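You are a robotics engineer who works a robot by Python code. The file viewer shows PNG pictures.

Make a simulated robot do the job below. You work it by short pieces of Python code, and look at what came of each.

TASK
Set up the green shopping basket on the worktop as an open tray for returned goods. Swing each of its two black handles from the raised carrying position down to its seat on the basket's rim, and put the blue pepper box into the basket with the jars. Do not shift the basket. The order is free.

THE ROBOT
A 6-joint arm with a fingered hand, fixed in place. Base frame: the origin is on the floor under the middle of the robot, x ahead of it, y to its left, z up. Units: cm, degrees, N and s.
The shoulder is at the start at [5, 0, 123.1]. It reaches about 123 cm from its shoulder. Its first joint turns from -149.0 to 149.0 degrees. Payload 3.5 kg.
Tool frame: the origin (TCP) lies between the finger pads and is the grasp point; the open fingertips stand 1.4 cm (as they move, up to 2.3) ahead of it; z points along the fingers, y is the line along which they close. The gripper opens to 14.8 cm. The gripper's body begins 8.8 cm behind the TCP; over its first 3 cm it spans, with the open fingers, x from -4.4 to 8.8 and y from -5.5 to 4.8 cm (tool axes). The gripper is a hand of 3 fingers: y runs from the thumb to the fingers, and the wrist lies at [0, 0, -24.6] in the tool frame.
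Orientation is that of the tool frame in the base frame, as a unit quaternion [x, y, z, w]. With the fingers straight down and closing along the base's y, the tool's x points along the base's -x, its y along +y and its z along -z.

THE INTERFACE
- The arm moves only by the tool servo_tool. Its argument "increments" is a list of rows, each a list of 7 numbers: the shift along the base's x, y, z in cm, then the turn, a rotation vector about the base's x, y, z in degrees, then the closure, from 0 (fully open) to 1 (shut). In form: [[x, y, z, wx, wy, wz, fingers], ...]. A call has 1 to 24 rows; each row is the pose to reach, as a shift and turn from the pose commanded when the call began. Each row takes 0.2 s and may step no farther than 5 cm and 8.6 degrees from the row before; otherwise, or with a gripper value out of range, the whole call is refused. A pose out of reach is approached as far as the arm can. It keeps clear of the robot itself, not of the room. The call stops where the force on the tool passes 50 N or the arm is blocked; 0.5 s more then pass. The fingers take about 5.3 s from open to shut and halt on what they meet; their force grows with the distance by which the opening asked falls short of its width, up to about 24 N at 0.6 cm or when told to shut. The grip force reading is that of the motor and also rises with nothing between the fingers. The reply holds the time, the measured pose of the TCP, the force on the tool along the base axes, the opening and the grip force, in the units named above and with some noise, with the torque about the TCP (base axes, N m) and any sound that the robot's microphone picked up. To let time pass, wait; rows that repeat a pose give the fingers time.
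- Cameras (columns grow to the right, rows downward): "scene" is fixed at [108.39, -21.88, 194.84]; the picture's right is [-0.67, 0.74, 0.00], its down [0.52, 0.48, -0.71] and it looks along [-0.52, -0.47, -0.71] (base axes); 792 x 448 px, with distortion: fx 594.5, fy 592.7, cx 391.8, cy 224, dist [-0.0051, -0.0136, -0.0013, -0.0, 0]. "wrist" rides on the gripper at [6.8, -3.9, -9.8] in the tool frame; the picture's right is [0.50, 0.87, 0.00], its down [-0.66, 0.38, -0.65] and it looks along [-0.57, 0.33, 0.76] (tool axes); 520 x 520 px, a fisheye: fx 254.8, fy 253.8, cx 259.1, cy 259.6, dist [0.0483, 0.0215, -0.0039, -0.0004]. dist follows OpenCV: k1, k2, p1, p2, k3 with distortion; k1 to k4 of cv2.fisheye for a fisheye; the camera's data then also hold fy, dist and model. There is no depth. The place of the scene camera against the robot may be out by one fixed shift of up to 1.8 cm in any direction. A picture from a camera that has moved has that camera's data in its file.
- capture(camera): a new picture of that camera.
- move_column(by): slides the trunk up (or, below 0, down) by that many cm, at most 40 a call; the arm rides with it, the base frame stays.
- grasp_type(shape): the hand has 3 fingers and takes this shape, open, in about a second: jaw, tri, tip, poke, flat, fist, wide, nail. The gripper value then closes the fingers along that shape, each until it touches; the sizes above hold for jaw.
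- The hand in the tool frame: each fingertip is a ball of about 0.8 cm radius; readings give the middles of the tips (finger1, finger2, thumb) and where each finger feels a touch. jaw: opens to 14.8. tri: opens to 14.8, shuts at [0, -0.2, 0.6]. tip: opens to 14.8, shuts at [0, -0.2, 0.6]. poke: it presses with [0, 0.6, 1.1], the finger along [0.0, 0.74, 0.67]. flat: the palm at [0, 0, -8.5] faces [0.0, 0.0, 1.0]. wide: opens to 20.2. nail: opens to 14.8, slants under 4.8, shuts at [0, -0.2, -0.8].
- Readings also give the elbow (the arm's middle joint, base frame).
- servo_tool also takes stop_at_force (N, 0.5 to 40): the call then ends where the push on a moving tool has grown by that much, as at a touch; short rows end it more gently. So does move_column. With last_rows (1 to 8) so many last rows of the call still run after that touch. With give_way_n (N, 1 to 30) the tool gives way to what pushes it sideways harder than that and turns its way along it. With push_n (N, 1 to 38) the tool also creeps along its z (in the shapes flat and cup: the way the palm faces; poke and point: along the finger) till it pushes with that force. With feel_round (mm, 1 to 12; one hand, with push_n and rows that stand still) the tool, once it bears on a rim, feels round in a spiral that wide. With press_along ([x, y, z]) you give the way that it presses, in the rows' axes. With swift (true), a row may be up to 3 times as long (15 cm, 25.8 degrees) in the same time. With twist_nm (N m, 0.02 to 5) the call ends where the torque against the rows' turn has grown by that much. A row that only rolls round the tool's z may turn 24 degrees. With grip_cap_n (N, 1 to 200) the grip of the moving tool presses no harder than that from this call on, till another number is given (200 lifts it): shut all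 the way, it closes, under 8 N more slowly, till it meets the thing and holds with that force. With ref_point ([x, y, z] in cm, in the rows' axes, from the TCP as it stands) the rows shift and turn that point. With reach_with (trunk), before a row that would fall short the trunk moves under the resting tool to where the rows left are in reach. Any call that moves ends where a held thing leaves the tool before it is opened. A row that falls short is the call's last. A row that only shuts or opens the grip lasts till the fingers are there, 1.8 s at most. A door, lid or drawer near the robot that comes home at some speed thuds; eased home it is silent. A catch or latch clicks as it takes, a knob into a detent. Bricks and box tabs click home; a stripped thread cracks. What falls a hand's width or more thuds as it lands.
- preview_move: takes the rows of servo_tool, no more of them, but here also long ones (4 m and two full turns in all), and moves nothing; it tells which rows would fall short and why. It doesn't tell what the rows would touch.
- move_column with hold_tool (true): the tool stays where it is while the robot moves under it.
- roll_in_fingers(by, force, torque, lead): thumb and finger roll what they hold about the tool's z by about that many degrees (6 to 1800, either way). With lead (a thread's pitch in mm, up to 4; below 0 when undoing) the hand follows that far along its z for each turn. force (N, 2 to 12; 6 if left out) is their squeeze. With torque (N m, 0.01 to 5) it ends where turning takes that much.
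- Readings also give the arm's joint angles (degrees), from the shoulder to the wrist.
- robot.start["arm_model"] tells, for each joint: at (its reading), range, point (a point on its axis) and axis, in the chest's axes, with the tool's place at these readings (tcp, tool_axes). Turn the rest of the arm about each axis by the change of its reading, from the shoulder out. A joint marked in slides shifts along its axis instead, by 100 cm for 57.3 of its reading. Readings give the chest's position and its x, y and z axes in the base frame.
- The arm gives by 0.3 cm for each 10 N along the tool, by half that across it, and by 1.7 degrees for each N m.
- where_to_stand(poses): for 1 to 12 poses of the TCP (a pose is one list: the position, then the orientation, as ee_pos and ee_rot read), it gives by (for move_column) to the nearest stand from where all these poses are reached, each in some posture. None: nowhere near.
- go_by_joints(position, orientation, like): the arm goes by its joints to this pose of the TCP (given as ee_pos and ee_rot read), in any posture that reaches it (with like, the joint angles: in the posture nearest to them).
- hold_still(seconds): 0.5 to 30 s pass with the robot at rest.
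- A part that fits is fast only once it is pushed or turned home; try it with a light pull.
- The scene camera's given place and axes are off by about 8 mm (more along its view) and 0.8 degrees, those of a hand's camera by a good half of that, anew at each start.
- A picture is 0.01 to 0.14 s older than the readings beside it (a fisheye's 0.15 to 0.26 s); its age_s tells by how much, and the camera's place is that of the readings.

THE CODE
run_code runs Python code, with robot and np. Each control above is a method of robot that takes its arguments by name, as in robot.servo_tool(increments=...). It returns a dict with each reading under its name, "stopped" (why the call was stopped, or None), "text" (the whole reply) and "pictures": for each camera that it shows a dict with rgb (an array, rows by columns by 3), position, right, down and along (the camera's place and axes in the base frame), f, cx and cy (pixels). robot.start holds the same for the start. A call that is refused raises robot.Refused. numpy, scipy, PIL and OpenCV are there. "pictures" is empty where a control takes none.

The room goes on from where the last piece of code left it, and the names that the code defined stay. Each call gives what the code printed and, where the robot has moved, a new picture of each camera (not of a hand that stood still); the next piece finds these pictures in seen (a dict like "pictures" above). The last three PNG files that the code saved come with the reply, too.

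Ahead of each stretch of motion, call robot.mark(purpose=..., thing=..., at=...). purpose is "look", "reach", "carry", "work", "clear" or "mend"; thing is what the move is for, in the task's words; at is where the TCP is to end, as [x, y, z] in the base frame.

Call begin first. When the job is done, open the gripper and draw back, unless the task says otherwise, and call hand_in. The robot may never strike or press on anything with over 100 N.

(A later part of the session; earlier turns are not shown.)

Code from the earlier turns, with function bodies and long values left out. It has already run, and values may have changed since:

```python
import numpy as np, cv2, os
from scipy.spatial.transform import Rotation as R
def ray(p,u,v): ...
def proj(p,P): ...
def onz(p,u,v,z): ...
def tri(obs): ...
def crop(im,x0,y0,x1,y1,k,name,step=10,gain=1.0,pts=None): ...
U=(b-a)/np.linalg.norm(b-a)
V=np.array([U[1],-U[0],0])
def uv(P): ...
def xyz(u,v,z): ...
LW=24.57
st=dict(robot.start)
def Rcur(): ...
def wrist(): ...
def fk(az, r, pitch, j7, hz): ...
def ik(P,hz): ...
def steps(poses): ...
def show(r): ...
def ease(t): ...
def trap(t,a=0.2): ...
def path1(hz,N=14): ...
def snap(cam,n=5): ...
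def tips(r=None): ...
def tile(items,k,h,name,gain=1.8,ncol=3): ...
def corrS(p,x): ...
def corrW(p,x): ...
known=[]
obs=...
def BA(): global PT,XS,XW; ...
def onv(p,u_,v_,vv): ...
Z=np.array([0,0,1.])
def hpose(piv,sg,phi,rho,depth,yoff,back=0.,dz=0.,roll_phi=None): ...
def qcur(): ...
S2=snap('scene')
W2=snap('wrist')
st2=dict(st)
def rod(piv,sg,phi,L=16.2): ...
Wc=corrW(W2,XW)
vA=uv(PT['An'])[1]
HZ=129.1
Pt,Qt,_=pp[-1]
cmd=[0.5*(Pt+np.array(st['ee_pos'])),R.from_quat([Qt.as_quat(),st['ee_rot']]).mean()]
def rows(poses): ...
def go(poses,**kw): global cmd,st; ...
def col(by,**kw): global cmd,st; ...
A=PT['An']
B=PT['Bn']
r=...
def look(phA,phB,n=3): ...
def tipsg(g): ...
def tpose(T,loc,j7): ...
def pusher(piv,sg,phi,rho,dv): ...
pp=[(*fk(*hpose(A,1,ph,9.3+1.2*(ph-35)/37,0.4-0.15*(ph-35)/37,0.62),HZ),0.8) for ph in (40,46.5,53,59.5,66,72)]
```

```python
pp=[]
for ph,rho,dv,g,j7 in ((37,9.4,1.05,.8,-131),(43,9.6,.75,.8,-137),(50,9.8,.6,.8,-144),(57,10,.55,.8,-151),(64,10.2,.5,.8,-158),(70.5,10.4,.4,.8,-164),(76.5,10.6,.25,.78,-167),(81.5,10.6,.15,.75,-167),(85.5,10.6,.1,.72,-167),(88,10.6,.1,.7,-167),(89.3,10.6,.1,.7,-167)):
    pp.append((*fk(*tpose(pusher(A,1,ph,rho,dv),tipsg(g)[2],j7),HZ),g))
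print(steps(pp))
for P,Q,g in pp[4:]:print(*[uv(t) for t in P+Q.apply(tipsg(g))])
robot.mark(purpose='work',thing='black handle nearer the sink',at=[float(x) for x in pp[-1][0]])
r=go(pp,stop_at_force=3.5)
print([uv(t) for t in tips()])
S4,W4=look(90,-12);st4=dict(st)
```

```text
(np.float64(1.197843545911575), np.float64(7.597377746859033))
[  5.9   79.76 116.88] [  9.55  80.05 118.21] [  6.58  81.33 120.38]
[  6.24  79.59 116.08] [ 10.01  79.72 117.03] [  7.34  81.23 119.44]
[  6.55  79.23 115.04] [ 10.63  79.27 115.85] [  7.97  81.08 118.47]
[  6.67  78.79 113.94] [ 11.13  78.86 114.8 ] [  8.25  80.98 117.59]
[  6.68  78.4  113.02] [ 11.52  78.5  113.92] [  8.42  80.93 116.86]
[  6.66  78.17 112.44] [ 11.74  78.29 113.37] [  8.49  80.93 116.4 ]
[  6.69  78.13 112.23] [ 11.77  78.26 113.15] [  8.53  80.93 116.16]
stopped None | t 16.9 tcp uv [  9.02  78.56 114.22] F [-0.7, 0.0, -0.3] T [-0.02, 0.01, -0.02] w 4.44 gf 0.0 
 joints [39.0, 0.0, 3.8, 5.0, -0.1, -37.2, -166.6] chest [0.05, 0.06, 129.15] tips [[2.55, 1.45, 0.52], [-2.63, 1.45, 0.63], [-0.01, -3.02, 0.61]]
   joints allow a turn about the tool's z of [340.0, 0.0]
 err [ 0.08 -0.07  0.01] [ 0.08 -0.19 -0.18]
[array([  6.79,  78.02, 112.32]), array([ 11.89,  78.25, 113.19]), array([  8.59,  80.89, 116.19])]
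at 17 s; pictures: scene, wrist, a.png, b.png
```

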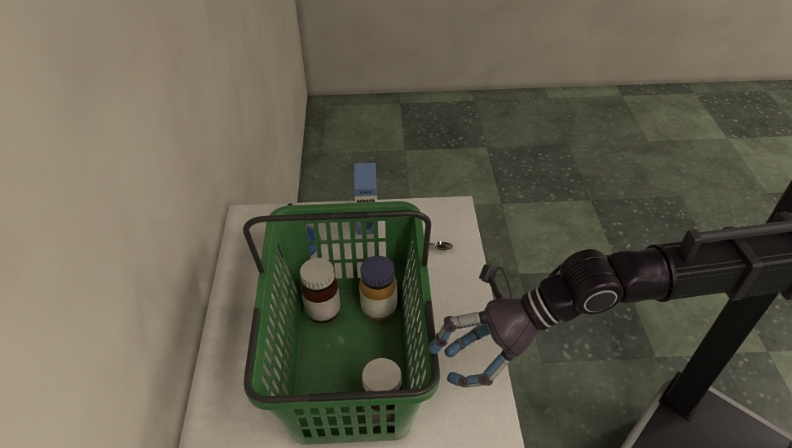

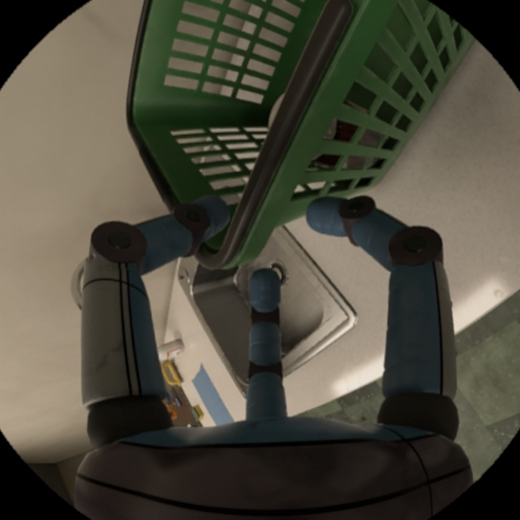

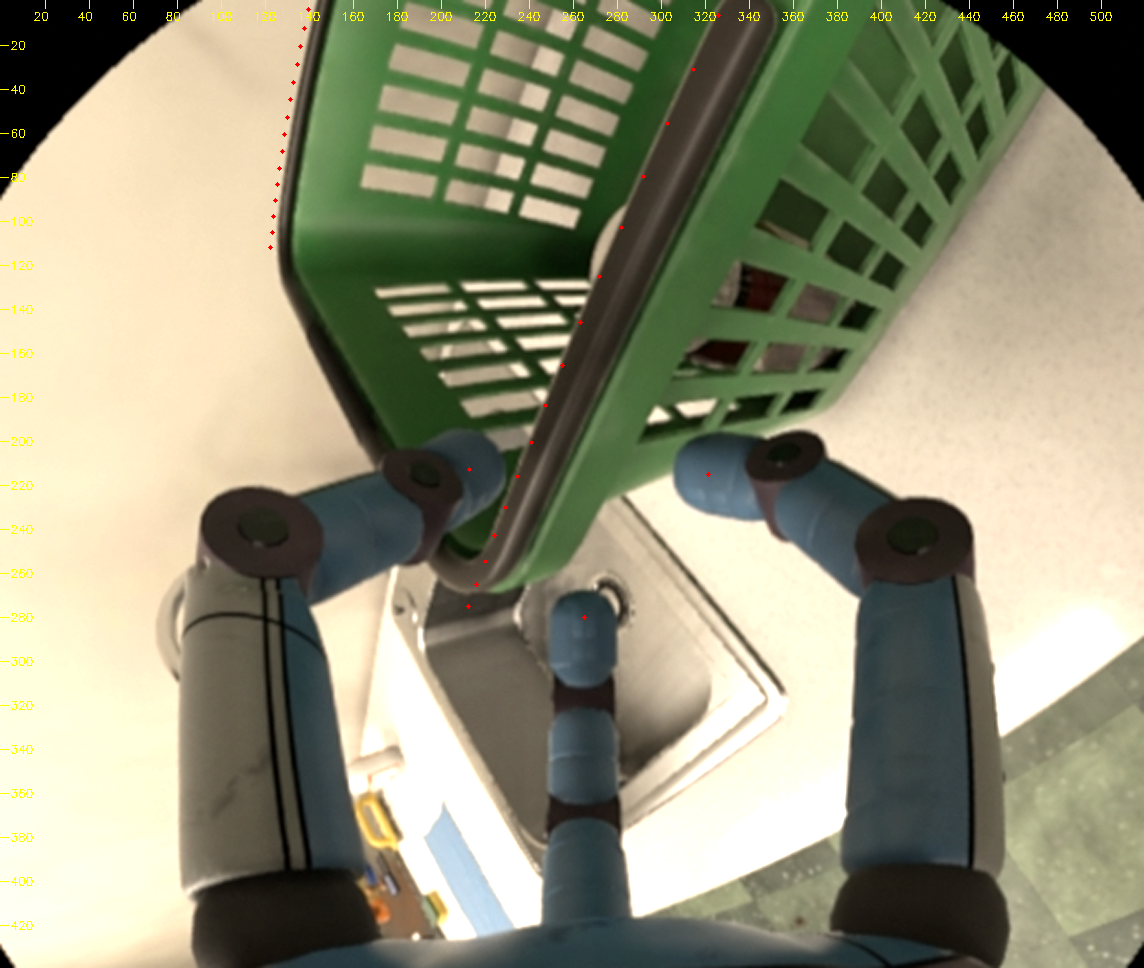

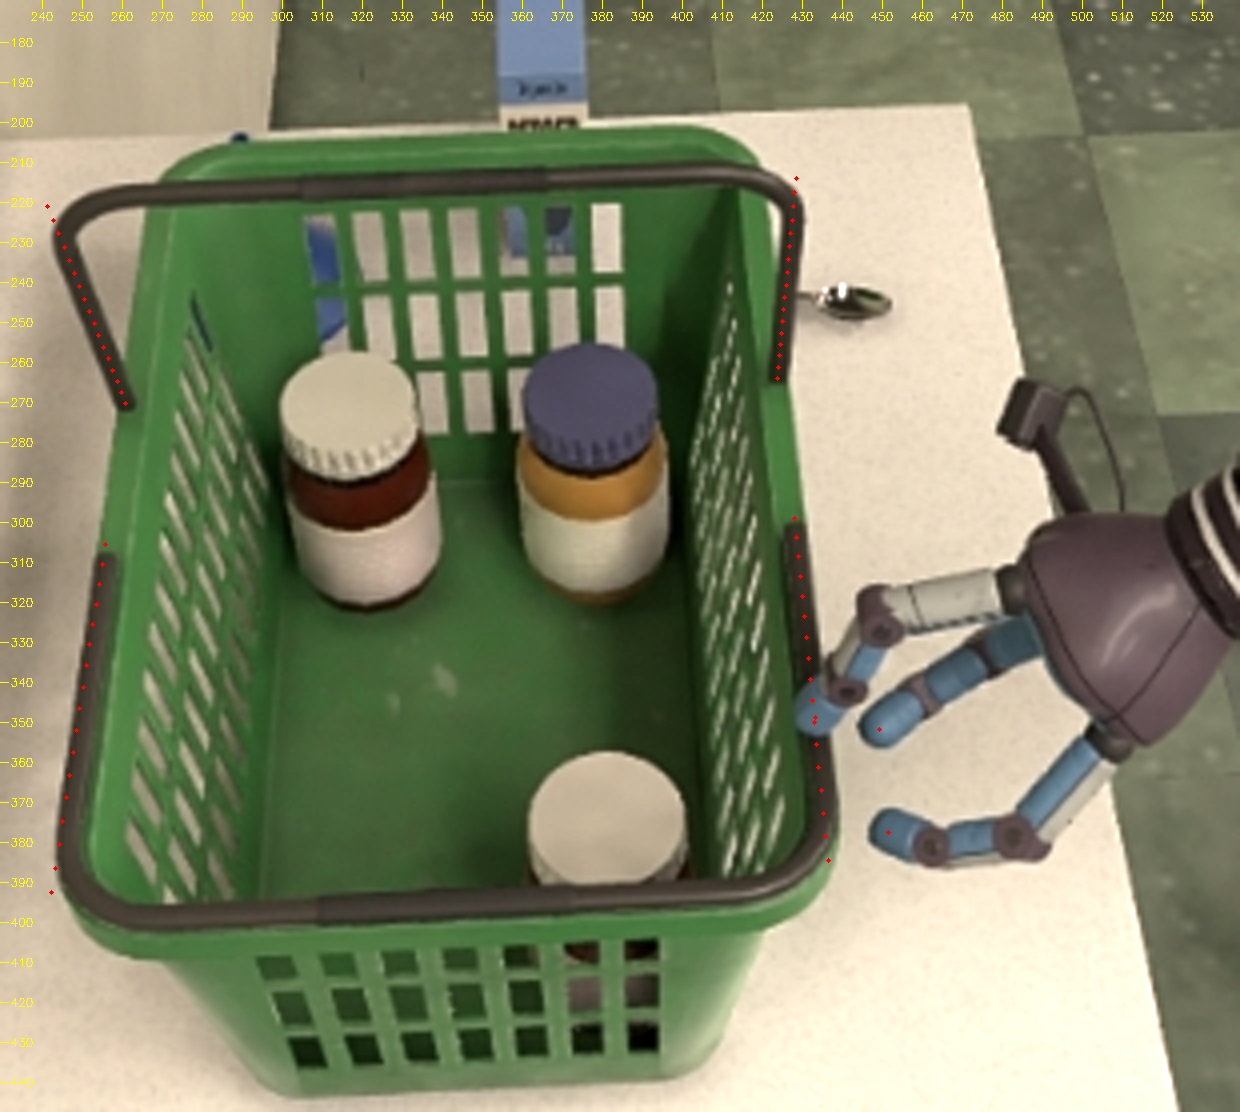

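```python
print(st['text'])
crop(W4['rgb'],100,0,290,290,4,'a.png',step=20,gain=2)
Wc=corrW(W4,XW)
print([uv(onv(Wc,*q,vA)) for q in ((336,15),(305,75),(275,145),(245,210))])
print([uv(onv(Wc,*q,109.62)) for q in ((145,5),(136,50),(130,100))])
```

```text
time_s: 16.9
ee_pos: [66.43, -49.8, 114.22]
ee_rot: [-0.289, 0.848, -0.377, 0.236]
ft_force: [-0.7, 0.0, -0.3]
torque: [-0.02, 0.01, -0.02]
gripper_width: 4.44
gripper_force: 0.0
shape: jaw
fingertips: [[2.55, 1.45, 0.52], [-2.63, 1.45, 0.63], [-0.01, -3.02, 0.61]]
joint angles: [39.0, 0.0, 3.8, 5.0, -0.1, -37.2, -166.6]
elbow: [43.64, -31.26, 129.01]
joints allow a turn about the tool's z of: [340.0, 0.0]
trunk travel left (down, up): [-80.6, 16.4]
chest position: [0.05, 0.06, 129.15]
chest axes: [[1.0, 0.0, 0.0], [0.0, 1.0, 0.0], [0.0, 0.0, 1.0]]
[array([ -1.01,  80.83, 114.21]), array([  1.59,  80.83, 114.31]), array([  4.83,  80.83, 114.2 ]), array([  8.61,  80.83, 114.31])]
[array([  0.  , 109.62, 114.02]), array([  5.56, 109.62, 114.  ]), array([ 12.24, 109.62, 113.78])]
at 17 s; pictures: a.png
```

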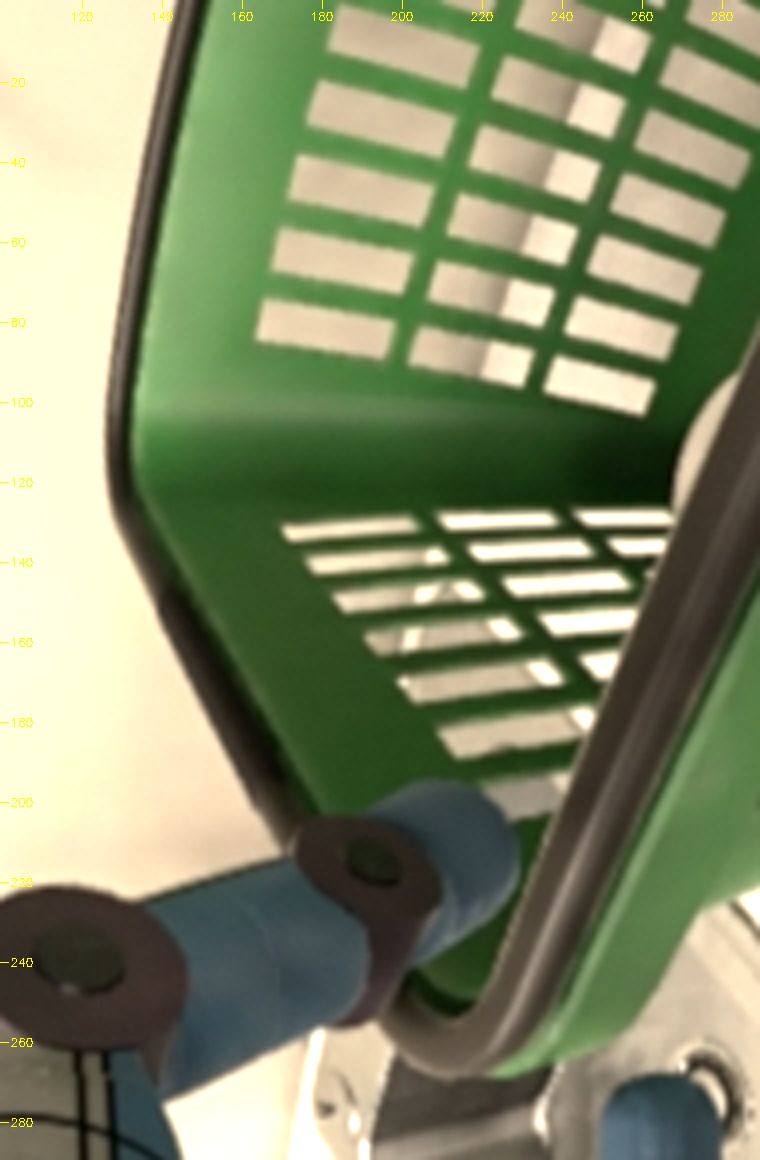

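```python
from scipy.interpolate import CubicSpline
def qcmd():
    az,r_,p=ik(cmd[0],HZ);_,Q0=fk(az,r_,p,0,HZ);M=Q0.as_matrix();x=cmd[1].as_matrix()[:,0]
    j7=np.degrees(np.arctan2(x@M[:,1],x@M[:,0]))
    return np.array([az,r_,p,j7-360 if j7>175 else j7])
def bez(Ps,t):
    Ps=[np.array(p,float) for p in Ps]
    while len(Ps)>1:Ps=[a*(1-t)+b*t for a,b in zip(Ps,Ps[1:])]
    return Ps[0]
Bp=B+np.array([0,0,-.4])-0.08*U
qB=hpose(Bp,-1,-11.7,9,0.3,0.7,back=3.0);PB=fk(*qB,HZ)[0]
P0=cmd[0];j0=qcmd()[3]
pp=[];N=11
for i in range(1,N+1):
    t=trap(i/N,.2);P=bez([P0,P0-4*V+2.5*Z-2*U,PB-5*V+1*U,PB],t)
    pp.append((*fk(*ik(P,HZ),j0+(qB[3]-j0)*t,HZ),0.7+0.05*t))
print(steps(pp))
for P,Q,g in pp:print(*[uv(t) for t in P+Q.apply(tipsg(g))])
robot.mark(purpose='reach',thing='second black handle',at=[float(x) for x in PB])
r=go(pp)
S5,W5=look(90,-12);st5=dict(st)
```

```text
(np.float64(2.8412891708502297), np.float64(9.054571260171565))
[  6.57  77.8  112.38] [ 11.62  78.02 113.42] [  8.26  80.6  116.36]
[  6.    76.89 112.91] [ 10.89  77.38 114.32] [  7.21  79.65 117.03]
[  4.65  75.82 113.87] [  9.22  76.64 115.82] [  5.13  78.42 118.15]
[  2.83  75.06 114.99] [  6.99  76.15 117.47] [  2.57  77.4  119.36]
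[  0.74  74.65 116.2 ] [  4.42  75.92 119.16] [ -0.21  76.66 120.55]
[ -1.41  74.62 117.4 ] [  1.72  75.98 120.8 ] [ -3.01  76.25 121.64]
[ -3.43  74.97 118.52] [ -0.87  76.34 122.27] [ -5.61  76.23 122.55]
[ -5.12  75.73 119.46] [ -3.15  77.05 123.49] [ -7.8   76.64 123.18]
[ -6.25  76.89 120.12] [ -4.87  78.14 124.34] [ -9.35  77.51 123.47]
[ -6.62  77.93 120.38] [ -5.64  79.13 124.66] [ -9.97  78.41 123.43]
[ -6.65  78.33 120.42] [ -5.81  79.51 124.72] [-10.08  78.76 123.37]
Traceback (most recent call last):
  File "code15", line 21, in <module>
    r=go(pp)
  File "code11", line 10, in go
    r=robot.servo_tool(increments=rows(poses),**kw);st=r;show(r)
Refused: row 4 steps farther than a row can; nothing moved
at 17 s; pictures: scene, wrist
```

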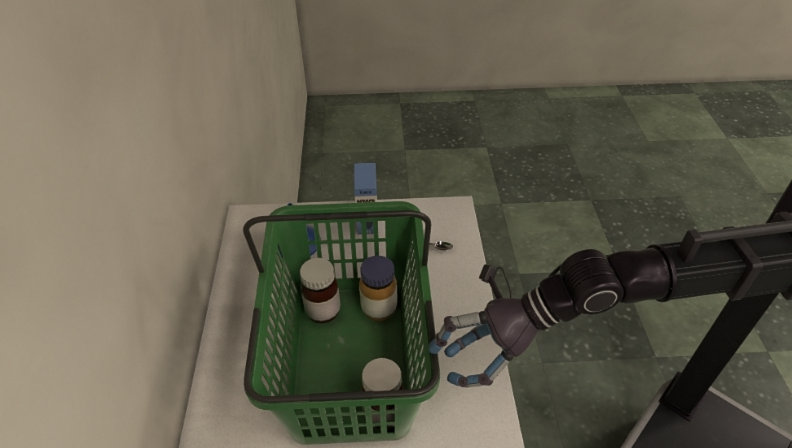

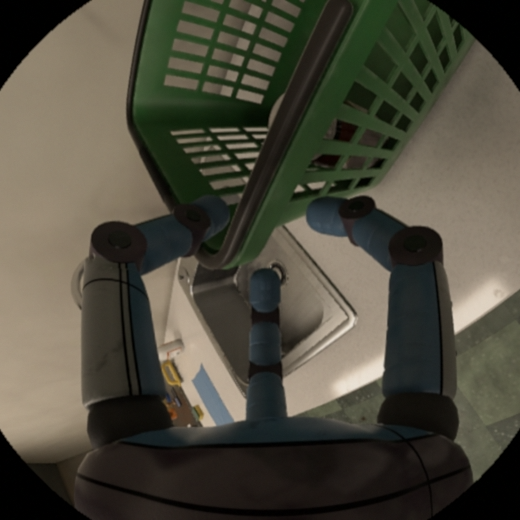

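```python
pp=[];N=13
for i in range(1,N+1):
    t=trap(i/N,.2);P=bez([P0,P0-4*V+2.5*Z-2*U,PB-5*V+1*U,PB],t)
    pp.append((*fk(*ik(P,HZ),j0+(qB[3]-j0)*t,HZ),0.7+0.05*t))
print(steps(pp))
robot.mark(purpose='reach',thing='second black handle',at=[float(x) for x in PB])
r=go(pp)
S5,W5=look(90,-12);st5=dict(st)
```

```text
(np.float64(2.4164837195253126), np.float64(7.657037027829186))
stopped None | t 19.9 tcp uv [ -7.54  78.17 122.83] F [0.3, 0.8, 0.6] T [-0.02, 0.0, -0.02] w 3.74 gf 0.1 
 joints [51.1, 0.0, 2.5, 3.7, 0.4, -14.7, -102.3] chest [0.09, -0.03, 129.14] tips [[2.24, 1.36, 0.61], [-2.33, 1.38, 0.64], [0.02, -2.72, 0.56]]
   joints allow a turn about the tool's z of [270.0, -70.0]
 err [-0.09 -0.12 -0.16] [ 0.31  0.06 -0.06]
at 20 s; pictures: scene, wrist, a.png, b.png
```

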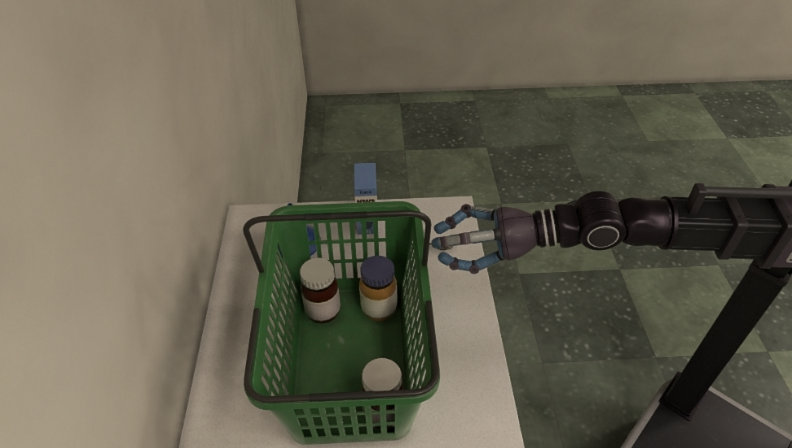

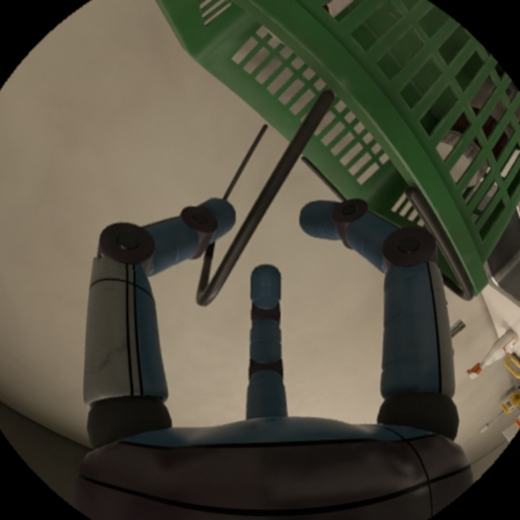

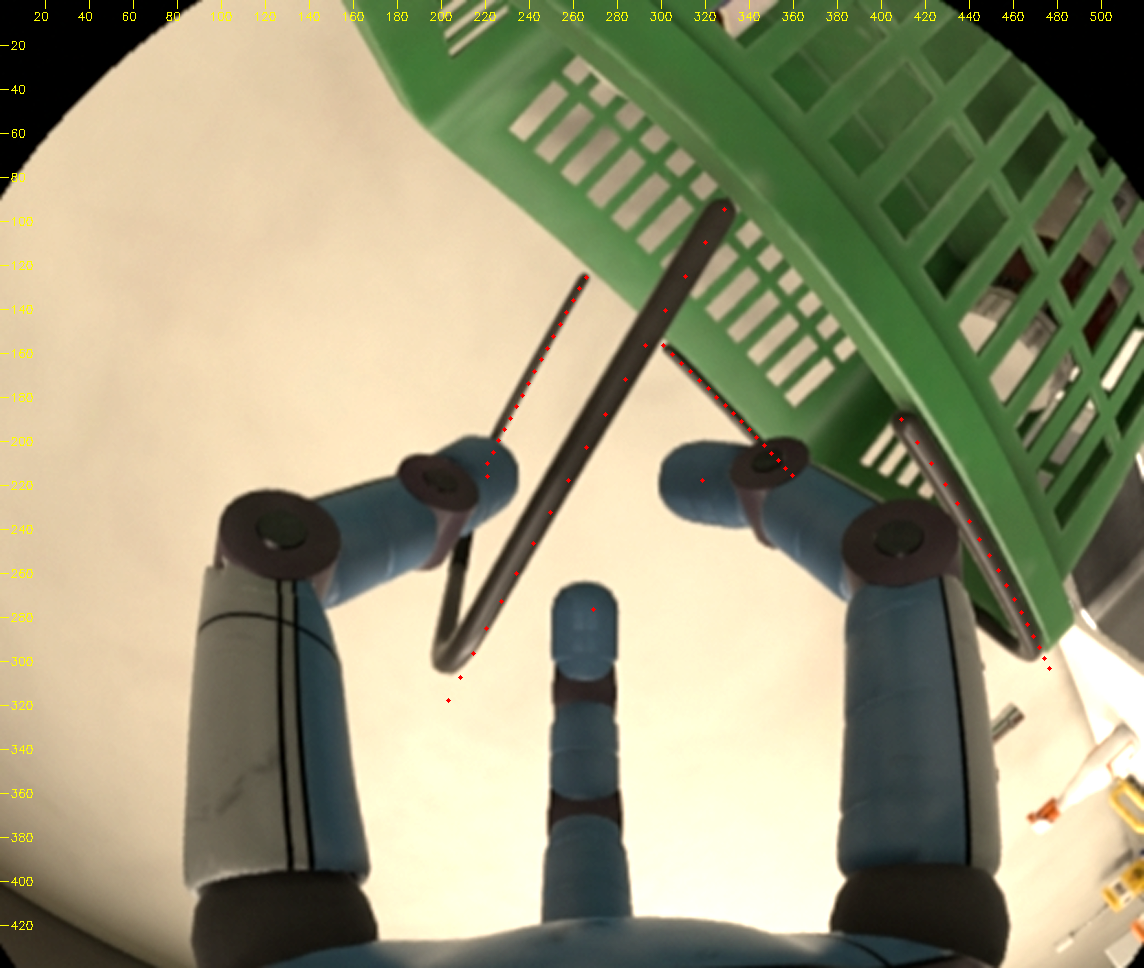

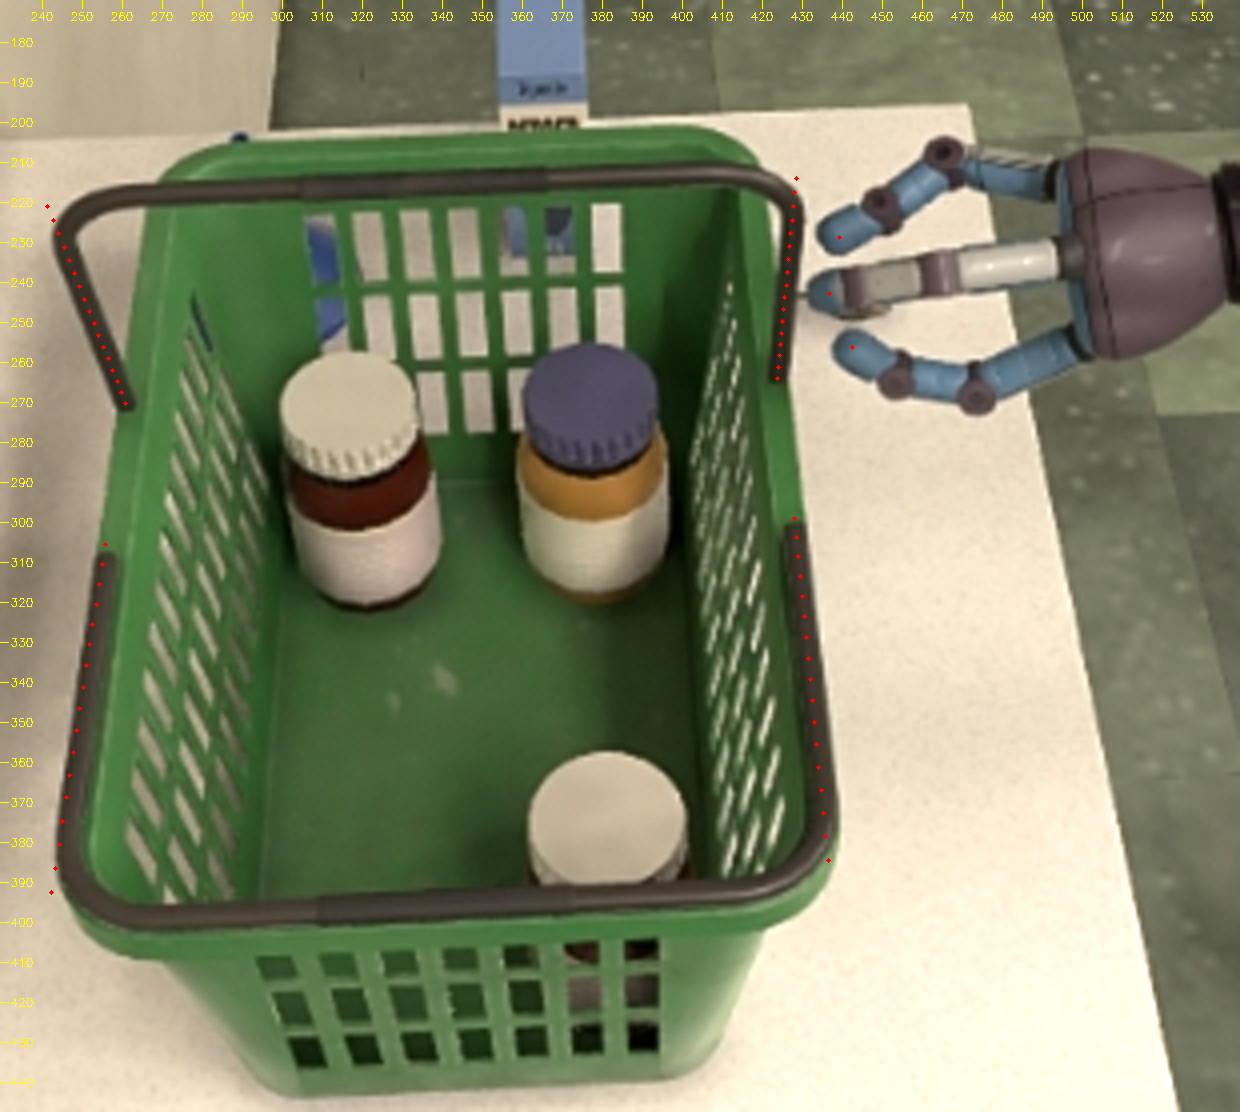

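```python
p_in=[(*fk(*hpose(Bp,-1,-11.7,9,0.2,0.66,back=b),HZ),g) for b,g in ((2.2,.76),(1.1,.78),(0.3,.8),(0,.8))]
def under(piv,sg,phi,rho,dv):
    d=sg*np.sin(np.radians(phi))*U+np.cos(np.radians(phi))*Z;n=sg*np.cos(np.radians(phi))*U-np.sin(np.radians(phi))*Z
    return piv+rho*d+1.2*n+dv*V
p_sw=[]
for ph in (-5,1.5,8.5,15.5,22.5,29.5,36.5,43.5,50.5,57.5,64,70,75,78):
    rho=np.interp(ph,[-9,60],[9,10.8]);dv=np.interp(ph,[-9,30,70],[.45,.1,-.05])
    j7=hpose(Bp,-1,ph-2,rho,0,0.6)[3]
    p_sw.append((*fk(*tpose(under(Bp,-1,ph,rho,dv),tipsg(.8)[2],j7),HZ),.8))
for ph,dv in ((79.3,-.5),(80.3,-1.0),(81.5,-1.5),(83,-2.0)):
    j7+=1.5
    p_sw.append((*fk(*tpose(under(Bp,-1,ph,10.8,dv),tipsg(.8)[2],j7),HZ),.8))
print(steps(p_in+p_sw))
for P,Q,g in p_in[-1:]+p_sw:print(*[uv(t) for t in P+Q.apply(tipsg(g))])
assert steps(p_in+p_sw)[1]<8.5
robot.mark(purpose='reach',thing='second black handle',at=[float(x) for x in p_in[-1][0]])
r=go(p_in,stop_at_force=4)
if r['stopped'] is None:
    robot.mark(purpose='work',thing='second black handle',at=[float(x) for x in p_sw[-1][0]])
    r=go(p_sw,stop_at_force=3.5)
print([uv(t) for t in tips()])
S6,W6=look(90,90);st6=dict(st)
```

```text
(np.float64(1.3385729629397913), np.float64(7.318287140337737))
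[ -6.8  81.3 120.8] [ -6.08  82.32 124.49] [ -9.74  81.68 123.33]
[ -7.2   81.15 121.27] [ -6.8   82.09 125.04] [-10.34  81.38 123.56]
[ -8.    81.27 121.7 ] [ -8.06  82.12 125.5 ] [-11.38  81.33 123.63]
[ -8.94  81.39 122.05] [ -9.48  82.14 125.84] [-12.52  81.26 123.57]
[ -9.94  81.5  122.28] [-10.95  82.15 125.99] [-13.67  81.2  123.36]
[-10.99  81.6  122.37] [-12.45  82.15 125.94] [-14.81  81.14 123.01]
[-12.07  81.69 122.33] [-13.96  82.15 125.7 ] [-15.91  81.07 122.51]
[-13.15  81.82 122.13] [-15.44  82.18 125.27] [-16.96  81.05 121.87]
[-14.23  81.96 121.78] [-16.87  82.22 124.63] [-17.95  81.02 121.09]
[-15.27  82.1  121.27] [-18.23  82.26 123.81] [-18.84  80.99 120.18]
[-16.26  82.25 120.61] [-19.49  82.3  122.8 ] [-19.64  80.97 119.15]
[-17.02  82.4  119.82] [-20.45  82.35 121.67] [-20.17  80.94 118.05]
[-17.58  82.55 118.97] [-21.16  82.39 120.5 ] [-20.5   80.92 116.96]
[-17.98  82.7  118.2 ] [-21.65  82.45 119.48] [-20.68  80.92 116.03]
[-18.18  82.79 117.72] [-21.9   82.48 118.84] [-20.75  80.92 115.46]
[-18.29  82.38 117.53] [-22.03  82.03 118.56] [-20.77  80.47 115.22]
[-18.39  81.93 117.4 ] [-22.15  81.51 118.34] [-20.79  79.97 115.03]
[-18.49  81.47 117.22] [-22.26  81.01 118.07] [-20.8   79.47 114.8 ]
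[-18.59  81.02 116.98] [-22.38  80.51 117.73] [-20.8   78.97 114.52]
stopped None | t 21.8 tcp uv [ -7.6   81.14 122.97] F [-0.2, 0.6, 0.2] T [0.01, 0.02, 0.02] w 2.92 gf 0.1 
 joints [50.9, 0.0, 3.4, 4.5, -0.4, -14.7, -101.6] chest [0.08, -0.02, 129.14] tips [[1.95, 1.2, 0.7], [-2.04, 1.05, 0.59], [0.01, -2.37, 0.64]]
   joints allow a turn about the tool's z of [270.0, -70.0]
 err [-0.11 -0.05 -0.05] [ 0.29  0.14 -0.29]
stopped None | t 29.4 tcp uv [-20.41  79.65 116.78] F [0.1, -0.8, 0.1] T [-0.04, 0.01, -0.01] w 2.87 gf 0.0 
 joints [59.9, 0.0, 4.3, 5.4, -0.2, -30.1, -13.0] chest [-0.12, -0.03, 128.99] tips [[1.95, 1.2, 0.7], [-2.04, 1.05, 0.59], [0.01, -2.37, 0.64]]
   joints allow a turn about the tool's z of [180.0, -160.0]
 err [ 0.05 -0.02  0.07] [-0.23  0.05  0.07]
[array([-18.55,  81.13, 117.05]), array([-22.42,  80.43, 117.77]), array([-20.77,  78.93, 114.46])]
at 29 s; pictures: scene, wrist, a.png, b.png
```

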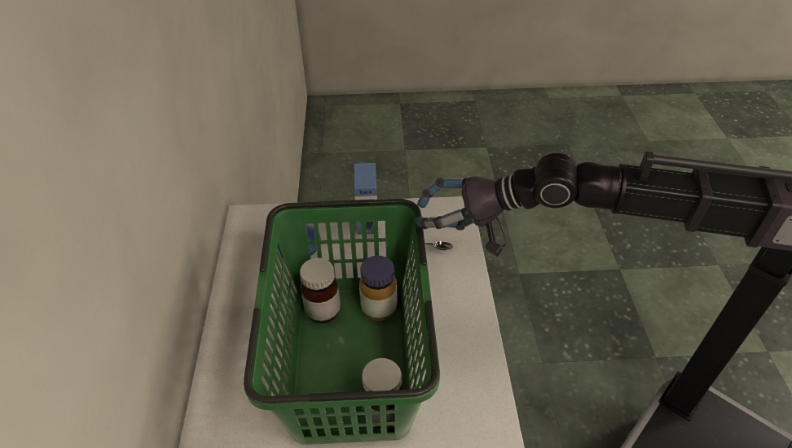

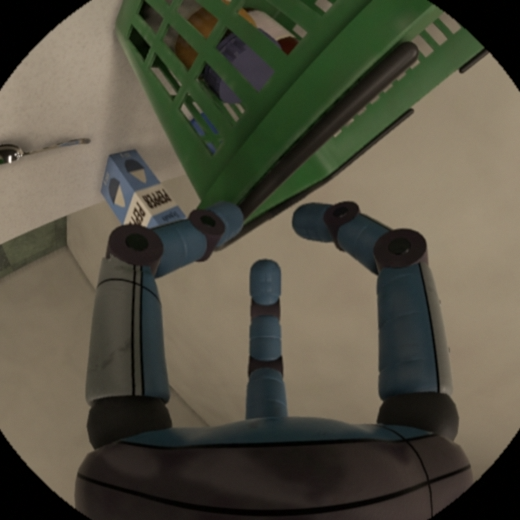

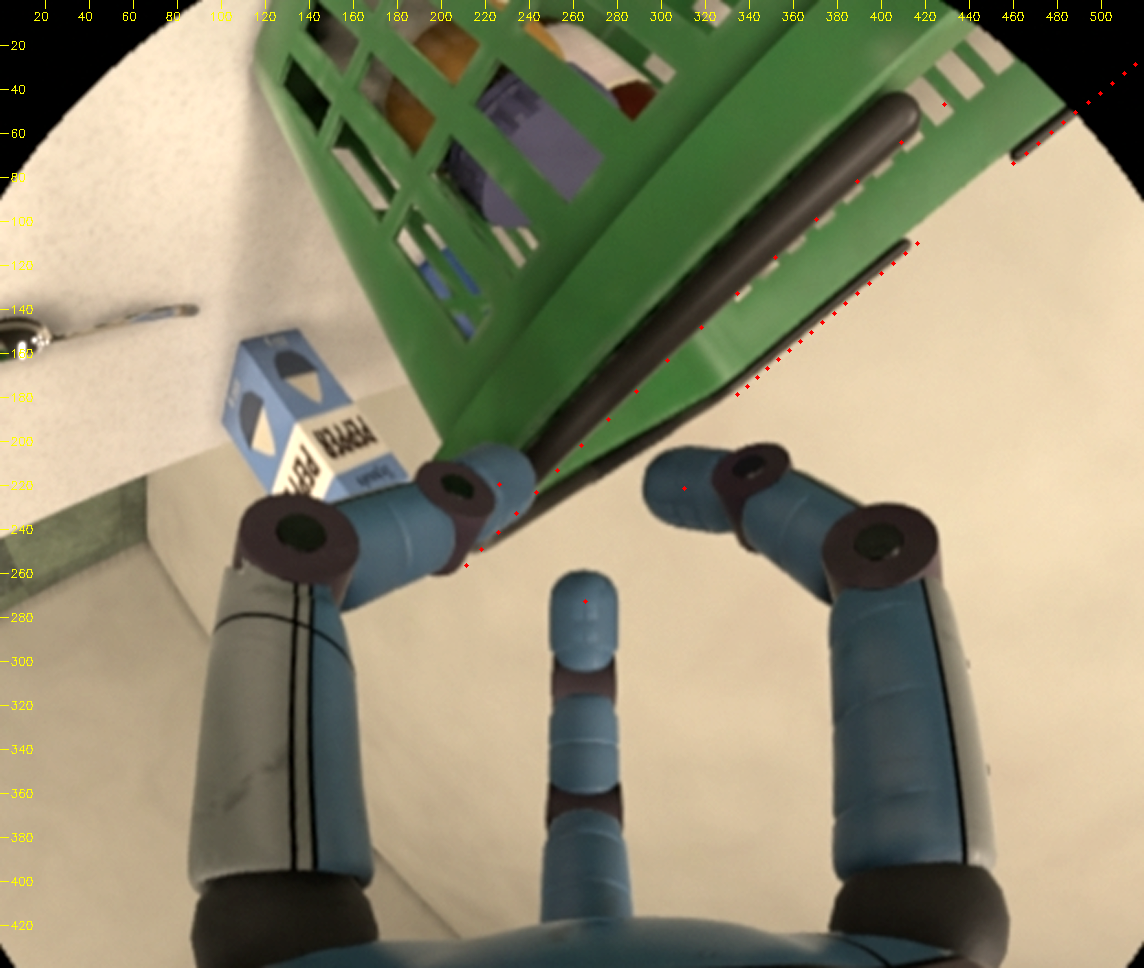

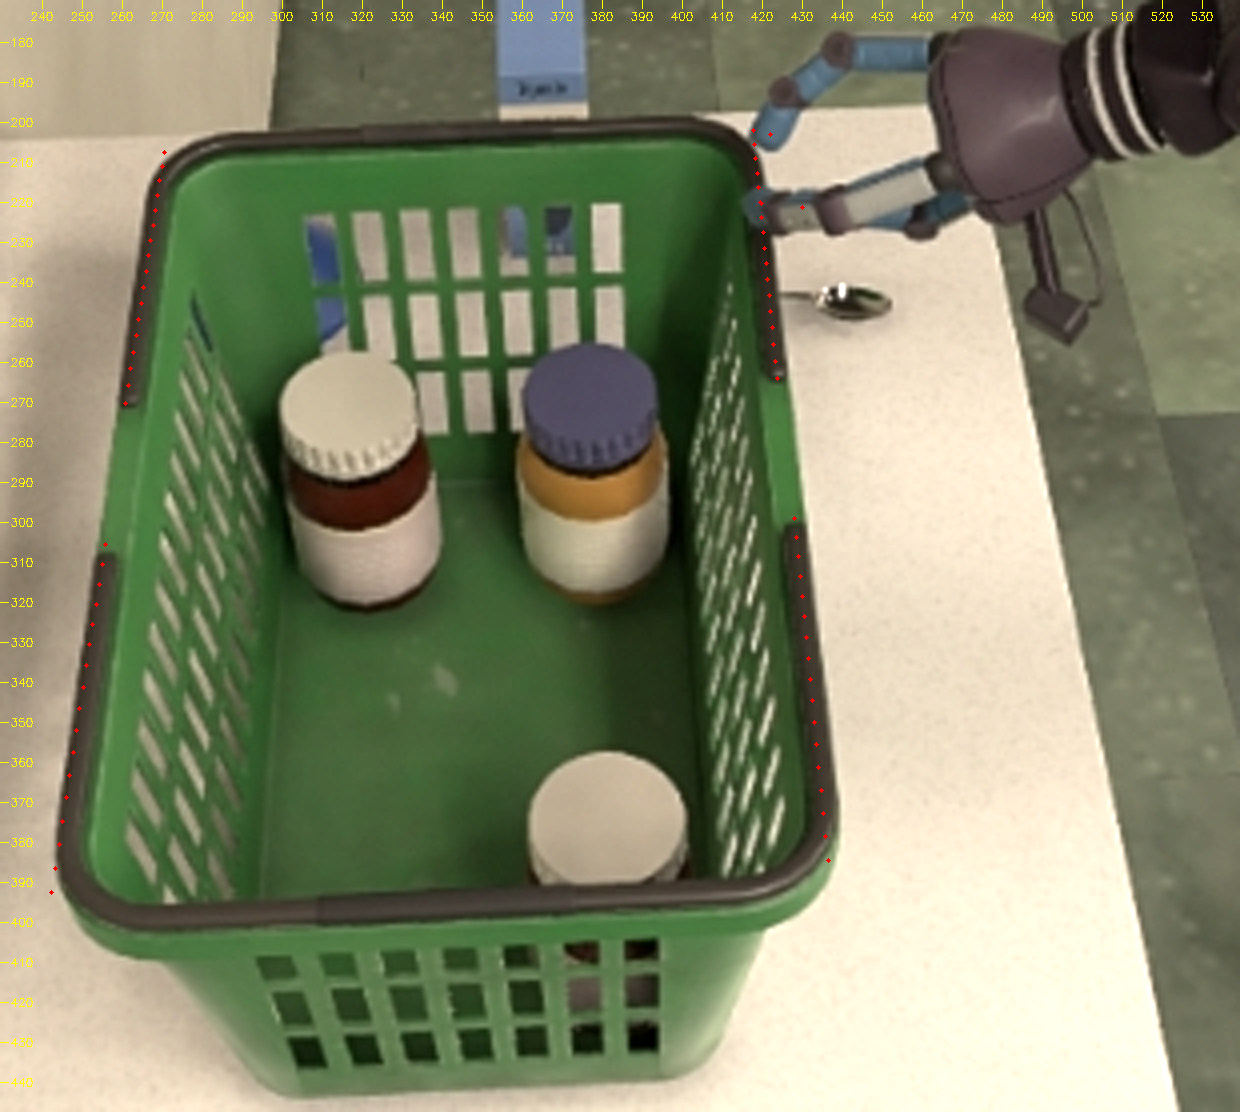

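```python
crop(W6['rgb'],60,120,220,240,7,'a.png',gain=1.9)
crop(S6['rgb'],340,155,395,245,12,'b.png',gain=1.7,step=5)
Wc=corrW(W6,XW);Sc=corrS(S6,XS)
X,e=tri([(Sc,356.8,233.7),(Wc,135,149)]);print('corner',uv(X),e)
X,e=tri([(Sc,433,244.5),(Wc,22,153)]);print('spoon',uv(X),e)
for z in (90.5,91,91.5,92):
    print(z,[uv(onz(Wc,*q,z)) for q in ((109,154),(135,149),(100,189))],uv(onz(Sc,356.8,233.7,z)))
for z in (104,105,106,107):print(z,[uv(onz(Sc,*q,z)) for q in ((354.2,188.5),(376.2,188),(353.7,163.2),(375.3,162.4))])
```

```text
corner [-41.01  94.19  90.32] [np.float64(0.1819292382961132), np.float64(0.18192923829608507)]
spoon [-35.98  76.14  91.22] [np.float64(0.062428178528497094), np.float64(0.06242817852849501)]
90.5 [array([-40.48,  89.13,  90.5 ]), array([-40.55,  93.94,  90.5 ]), array([-48.51,  88.89,  90.5 ])] [-41.08  94.18  90.5 ]
91 [array([-39.95,  88.77,  91.  ]), array([-40.02,  93.48,  91.  ]), array([-47.82,  88.53,  91.  ])] [-40.61  94.15  91.  ]
91.5 [array([-39.42,  88.41,  91.5 ]), array([-39.49,  93.03,  91.5 ]), array([-47.14,  88.18,  91.5 ])] [-40.13  94.12  91.5 ]
92 [array([-38.89,  88.05,  92.  ]), array([-38.96,  92.58,  92.  ]), array([-46.46,  87.82,  92.  ])] [-39.65  94.09  92.  ]
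104 [array([-42.46,  94.1 , 104.  ]), array([-42.41,  89.09, 104.  ]), array([-51.5 ,  94.29, 104.  ]), array([-51.57,  89.14, 104.  ])]
105 [array([-41.35,  94.04, 105.  ]), array([-41.29,  89.09, 105.  ]), array([-50.29,  94.23, 105.  ]), array([-50.35,  89.14, 105.  ])]
106 [array([-40.23,  93.98, 106.  ]), array([-40.18,  89.08, 106.  ]), array([-49.07,  94.16, 106.  ]), array([-49.13,  89.13, 106.  ])]
107 [array([-39.11,  93.91, 107.  ]), array([-39.06,  89.07, 107.  ]), array([-47.86,  94.1 , 107.  ]), array([-47.92,  89.12, 107.  ])]
at 29 s; pictures: a.png, b.png
```

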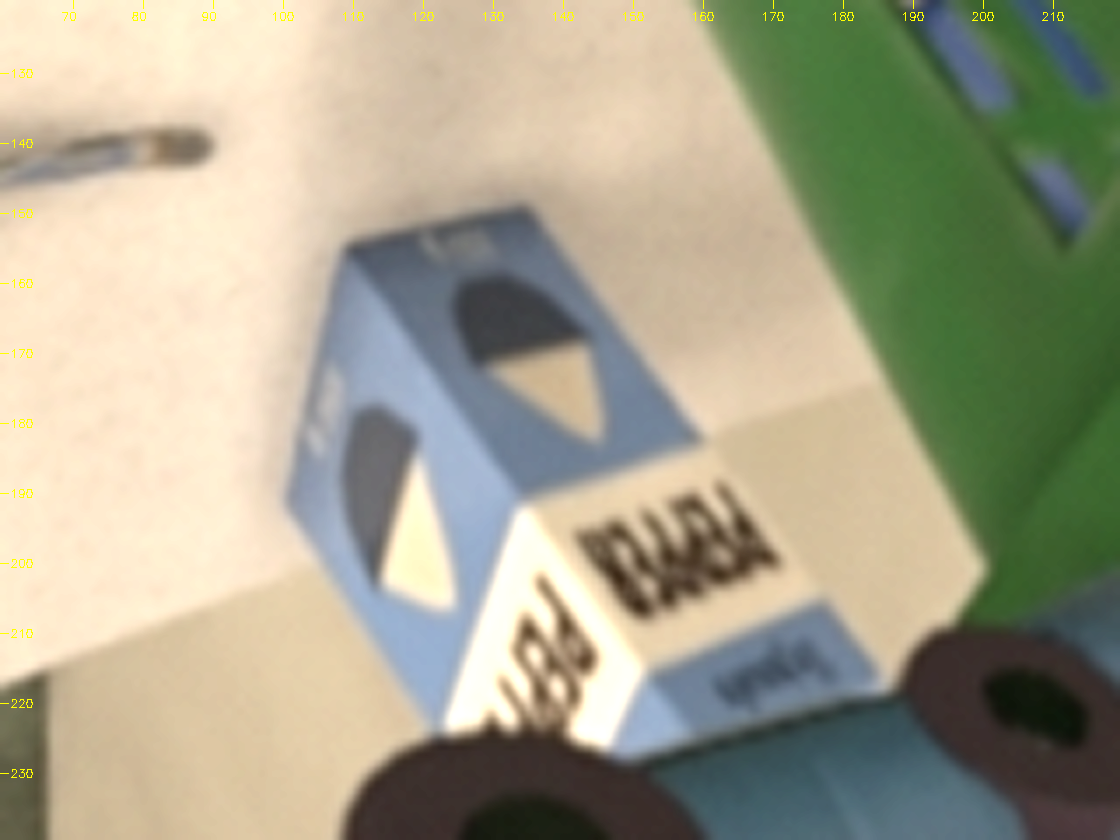

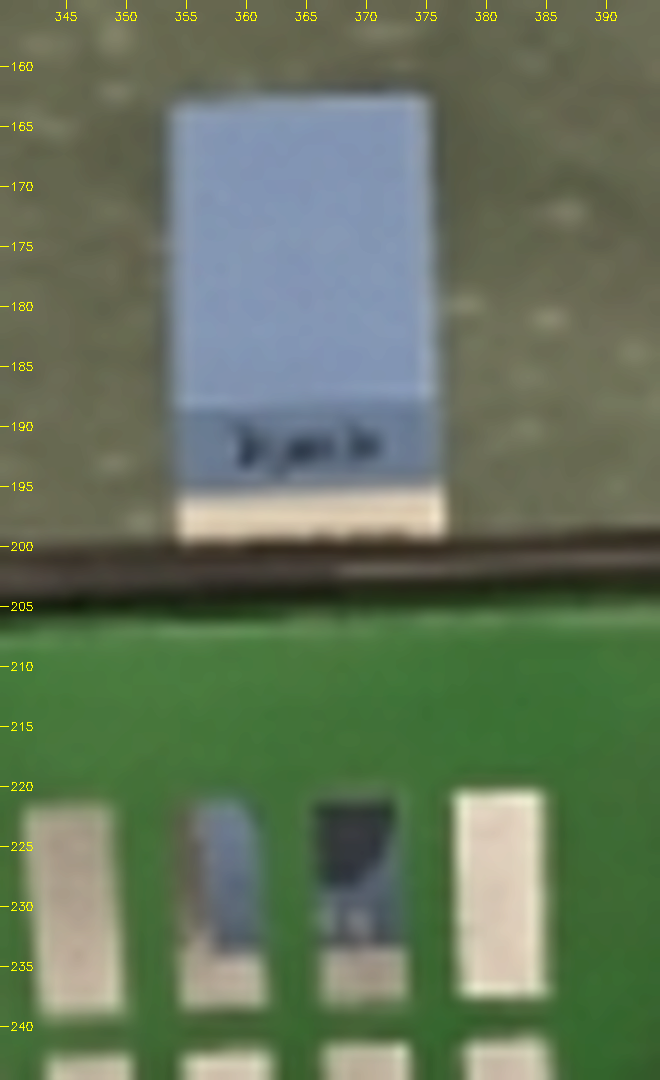

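```python
Rd=R.from_matrix(np.stack([U,V,-Z],1))
def ori(tu,tv,yaw):
    h=tu*U+tv*V
    return R.from_rotvec(np.cross(-Z,h),degrees=True)*R.from_euler('z',yaw,degrees=True)*Rd
def unori(Q):
    z=Q.as_matrix()[:,2];t=np.degrees(np.arccos(-z[2]));h=np.array([z@U,z@V]);h=h/np.linalg.norm(h)*t
    yaw=(R.from_rotvec(np.cross(-Z,h[0]*U+h[1]*V),degrees=True).inv()*Q*Rd.inv()).as_rotvec(degrees=True)[2]
    return np.array([h[0],h[1],yaw])
def pose5(c,hz=None):
    hz=HZ if hz is None else hz
    Q=ori(*c[2:5]);return xyz(c[0],c[1],hz+LW*Q.as_matrix()[2,2]),Q
def c5():return np.array([*uv(cmd[0])[:2],*unori(cmd[1])])
def handpts(g):
    t=tipsg(g);out=[(p,.9) for p in t]
    for p in t:
        e=p[:2]/np.linalg.norm(p[:2]);rk=np.interp(g,[0,.5,1],[7.2,6.2,5])
        out+= [(np.array([*(e*rk),-3.8]),1.3)]
    out+=[(np.array([0,0,-11.]),5.2),(np.array([0,0,-17.]),4),(np.array([0,0,-24.6]),5.5),(np.array([7.3,-4.2,-10.8]),2.4),(np.array([7.3,-4.2,-14]),1.5)]
    return out
def dbasket(P):  # distance to the basket taken as a solid block
    q=uv(P);d=np.array([abs(q[0]+5.9)-21.5,abs(q[1]-95.25)-15.1,q[2]-114.9]);return np.linalg.norm(np.maximum(d,0))+min(d.max(),0)
BX=np.array([-45.45,91.6,105.3])
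def dbox(P):
    q=uv(P);d=np.array([abs(q[0]-BX[0])-4.45,abs(q[1]-BX[1])-2.5,q[2]-BX[2]]);return np.linalg.norm(np.maximum(d,0))+min(d.max(),0)
def clear(P,Q,g,f):return min(f(P+Q.apply(p))-r_ for p,r_ in handpts(g))
c0=c5();print(c0,uv(pose5(c0)[0]),uv(cmd[0]))
ch=np.array([-45.2,91.3,-24,35,0.])
pp=[];N=17
for i in range(1,N+1):
    t=trap(i/N,.18)
    c=bez([c0,[-32,76.5,-21,57,c0[4]*.7],[-44.5,80,-26,48,c0[4]*.3],ch],t)
    pp.append((*pose5(c),0.8-0.7*i/N))
print(steps(pp))
for P,Q,g in pp:print(uv(P),round(g,2),round(clear(P,Q,g,dbasket),1),round(clear(P,Q,g,dbox),1))
cg=np.array([-45.25,91.6+1.1,-20,0,0.])
p2=[(*pose5(ch+(cg-ch)*t),0.1) for t in np.linspace(0,1,8)[1:]]
for P,Q,g in p2:print(uv(P),round(g,2),round(clear(P,Q,g,dbasket),1),round(clear(P,Q,g,dbox),1))
print(robot.preview_move(increments=rows(pp+p2))['text'])
```

```text
[-20.46  79.67 -14.86  57.84  -1.4 ] [-20.46  79.67 116.71] [-20.46  79.67 116.71]
(np.float64(2.5010485216488134), np.float64(2.537918695746048))
[-20.87  79.56 116.72] 0.76 0.6 22.7
[-22.09  79.26 116.73] 0.72 1.0 21.8
[-24.13  78.89 116.71] 0.68 1.3 20.5
[-26.61  78.62 116.61] 0.64 1.2 19.0
[-29.06  78.56 116.43] 0.59 1.0 17.4
[-31.44  78.71 116.18] 0.55 0.8 15.9
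[-33.72  79.09 115.86] 0.51 2.0 14.5
[-35.87  79.68 115.48] 0.47 2.5 13.2
[-37.88  80.49 115.03] 0.43 3.3 12.0
[-39.7   81.53 114.53] 0.39 4.5 10.9
[-41.31  82.8  113.97] 0.35 5.3 9.2
[-42.68  84.29 113.36] 0.31 4.8 7.7
[-43.79  86.02 112.71] 0.26 4.6 6.5
[-44.6   87.98 112.03] 0.22 4.6 5.4
[-45.03  89.76 111.45] 0.18 4.9 3.9
[-45.17  90.91 111.09] 0.14 4.9 3.0
[-45.2   91.3  110.97] 0.1 4.9 2.8
[-45.21  91.5  109.76] 0.1 4.8 2.9
[-45.21  91.7  108.7 ] 0.1 4.7 2.3
[-45.22  91.9  107.81] 0.1 4.7 1.9
[-45.23  92.1  107.09] 0.1 4.7 1.8
[-45.24  92.3  106.55] 0.1 4.7 1.9
[-45.24  92.5  106.19] 0.1 4.8 1.9
[-45.25  92.7  106.01] 0.1 4.9 1.9
every row is in reach
fingertips at the last pose, as now bent (base frame): [[39.5, -97.6, 104.8], [36.8, -100.1, 106.1], [35.8, -96.3, 105.4]]
at 29 s; pictures: scene, wrist
```

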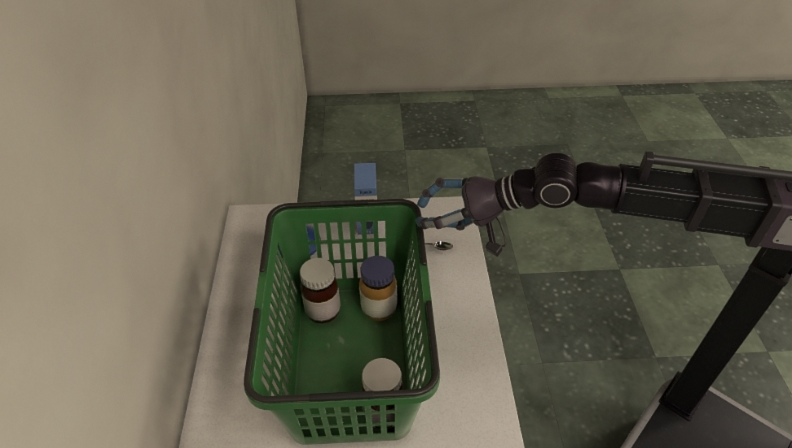

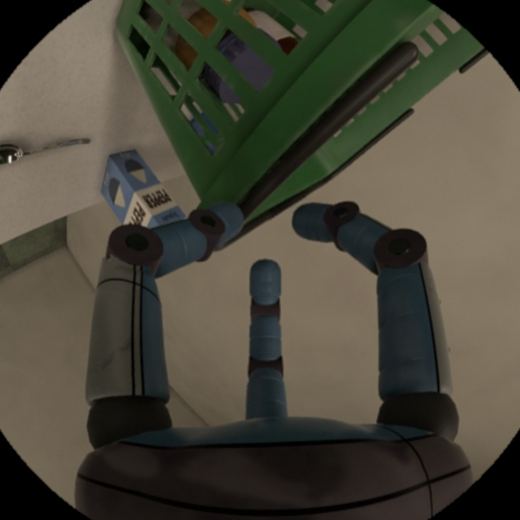

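```python
pp=[];N=18
for i in range(1,N+1):
    t=trap(i/N,.18)
    c=bez([c0,[-28,73.5,-21,57,c0[4]*.7],[-45,79,-26,48,c0[4]*.3],ch],t)
    pp.append((*pose5(c),0.8-0.68*i/N))
print(steps(pp),[round(clear(P,Q,g,dbasket),1) for P,Q,g in pp])
robot.mark(purpose='reach',thing='blue pepper box',at=[float(x) for x in pp[-1][0]])
r=go(pp,grip_cap_n=10)
def boxpts(c=BX,h=14.9):
    return np.array([xyz(c[0]+a*4.45,c[1]+b*2.5,c[2]-k*h) for k in(0,1) for a,b in((1,-1),(1,1),(-1,1),(-1,-1))])
def lookb(extra=None,n=3,sc=(230,100,520,448)):
    S=snap('scene',n);W=snap('wrist',n)
    mp=np.vstack([boxpts() if extra is None else extra,tips()])
    crop(W['rgb'],0,0,520,440,2.2,'a.png',step=20,gain=1.5,pts=proj(corrW(W,XW),mp))
    crop(S['rgb'],*sc,3.5,'b.png',gain=1.5,pts=proj(corrS(S,XS),mp))
    return S,W
S7,W7=lookb();st7=dict(st)
```

```text
(np.float64(2.3547586107793586), np.float64(2.402862721078336)) [np.float64(0.6), np.float64(1.3), np.float64(1.3), np.float64(1.3), np.float64(1.3), np.float64(1.0), np.float64(0.6), np.float64(1.6), np.float64(2.5), np.float64(3.0), np.float64(4.3), np.float64(5.7), np.float64(5.0), np.float64(4.7), np.float64(4.7), np.float64(4.9), np.float64(4.9), np.float64(4.9)]
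stopped None | t 33.5 tcp uv [-45.19  91.22 110.92] F [-0.3, -0.9, -0.9] T [0.01, -0.01, 0.0] w 12.84 gf 0.2 
 joints [70.3, 0.0, 11.4, 12.3, -9.1, -48.2, -21.3] chest [-0.11, -0.03, 129.04] tips [[6.24, 3.68, 0.6], [-6.31, 3.77, 0.59], [0.04, -7.34, 0.58]]
   joints allow a turn about the tool's z of [190.0, -150.0]
 err [ 0.01 -0.08 -0.05] [-0.03  0.25 -0.14]
at 33 s; pictures: scene, wrist, a.png, b.png
```

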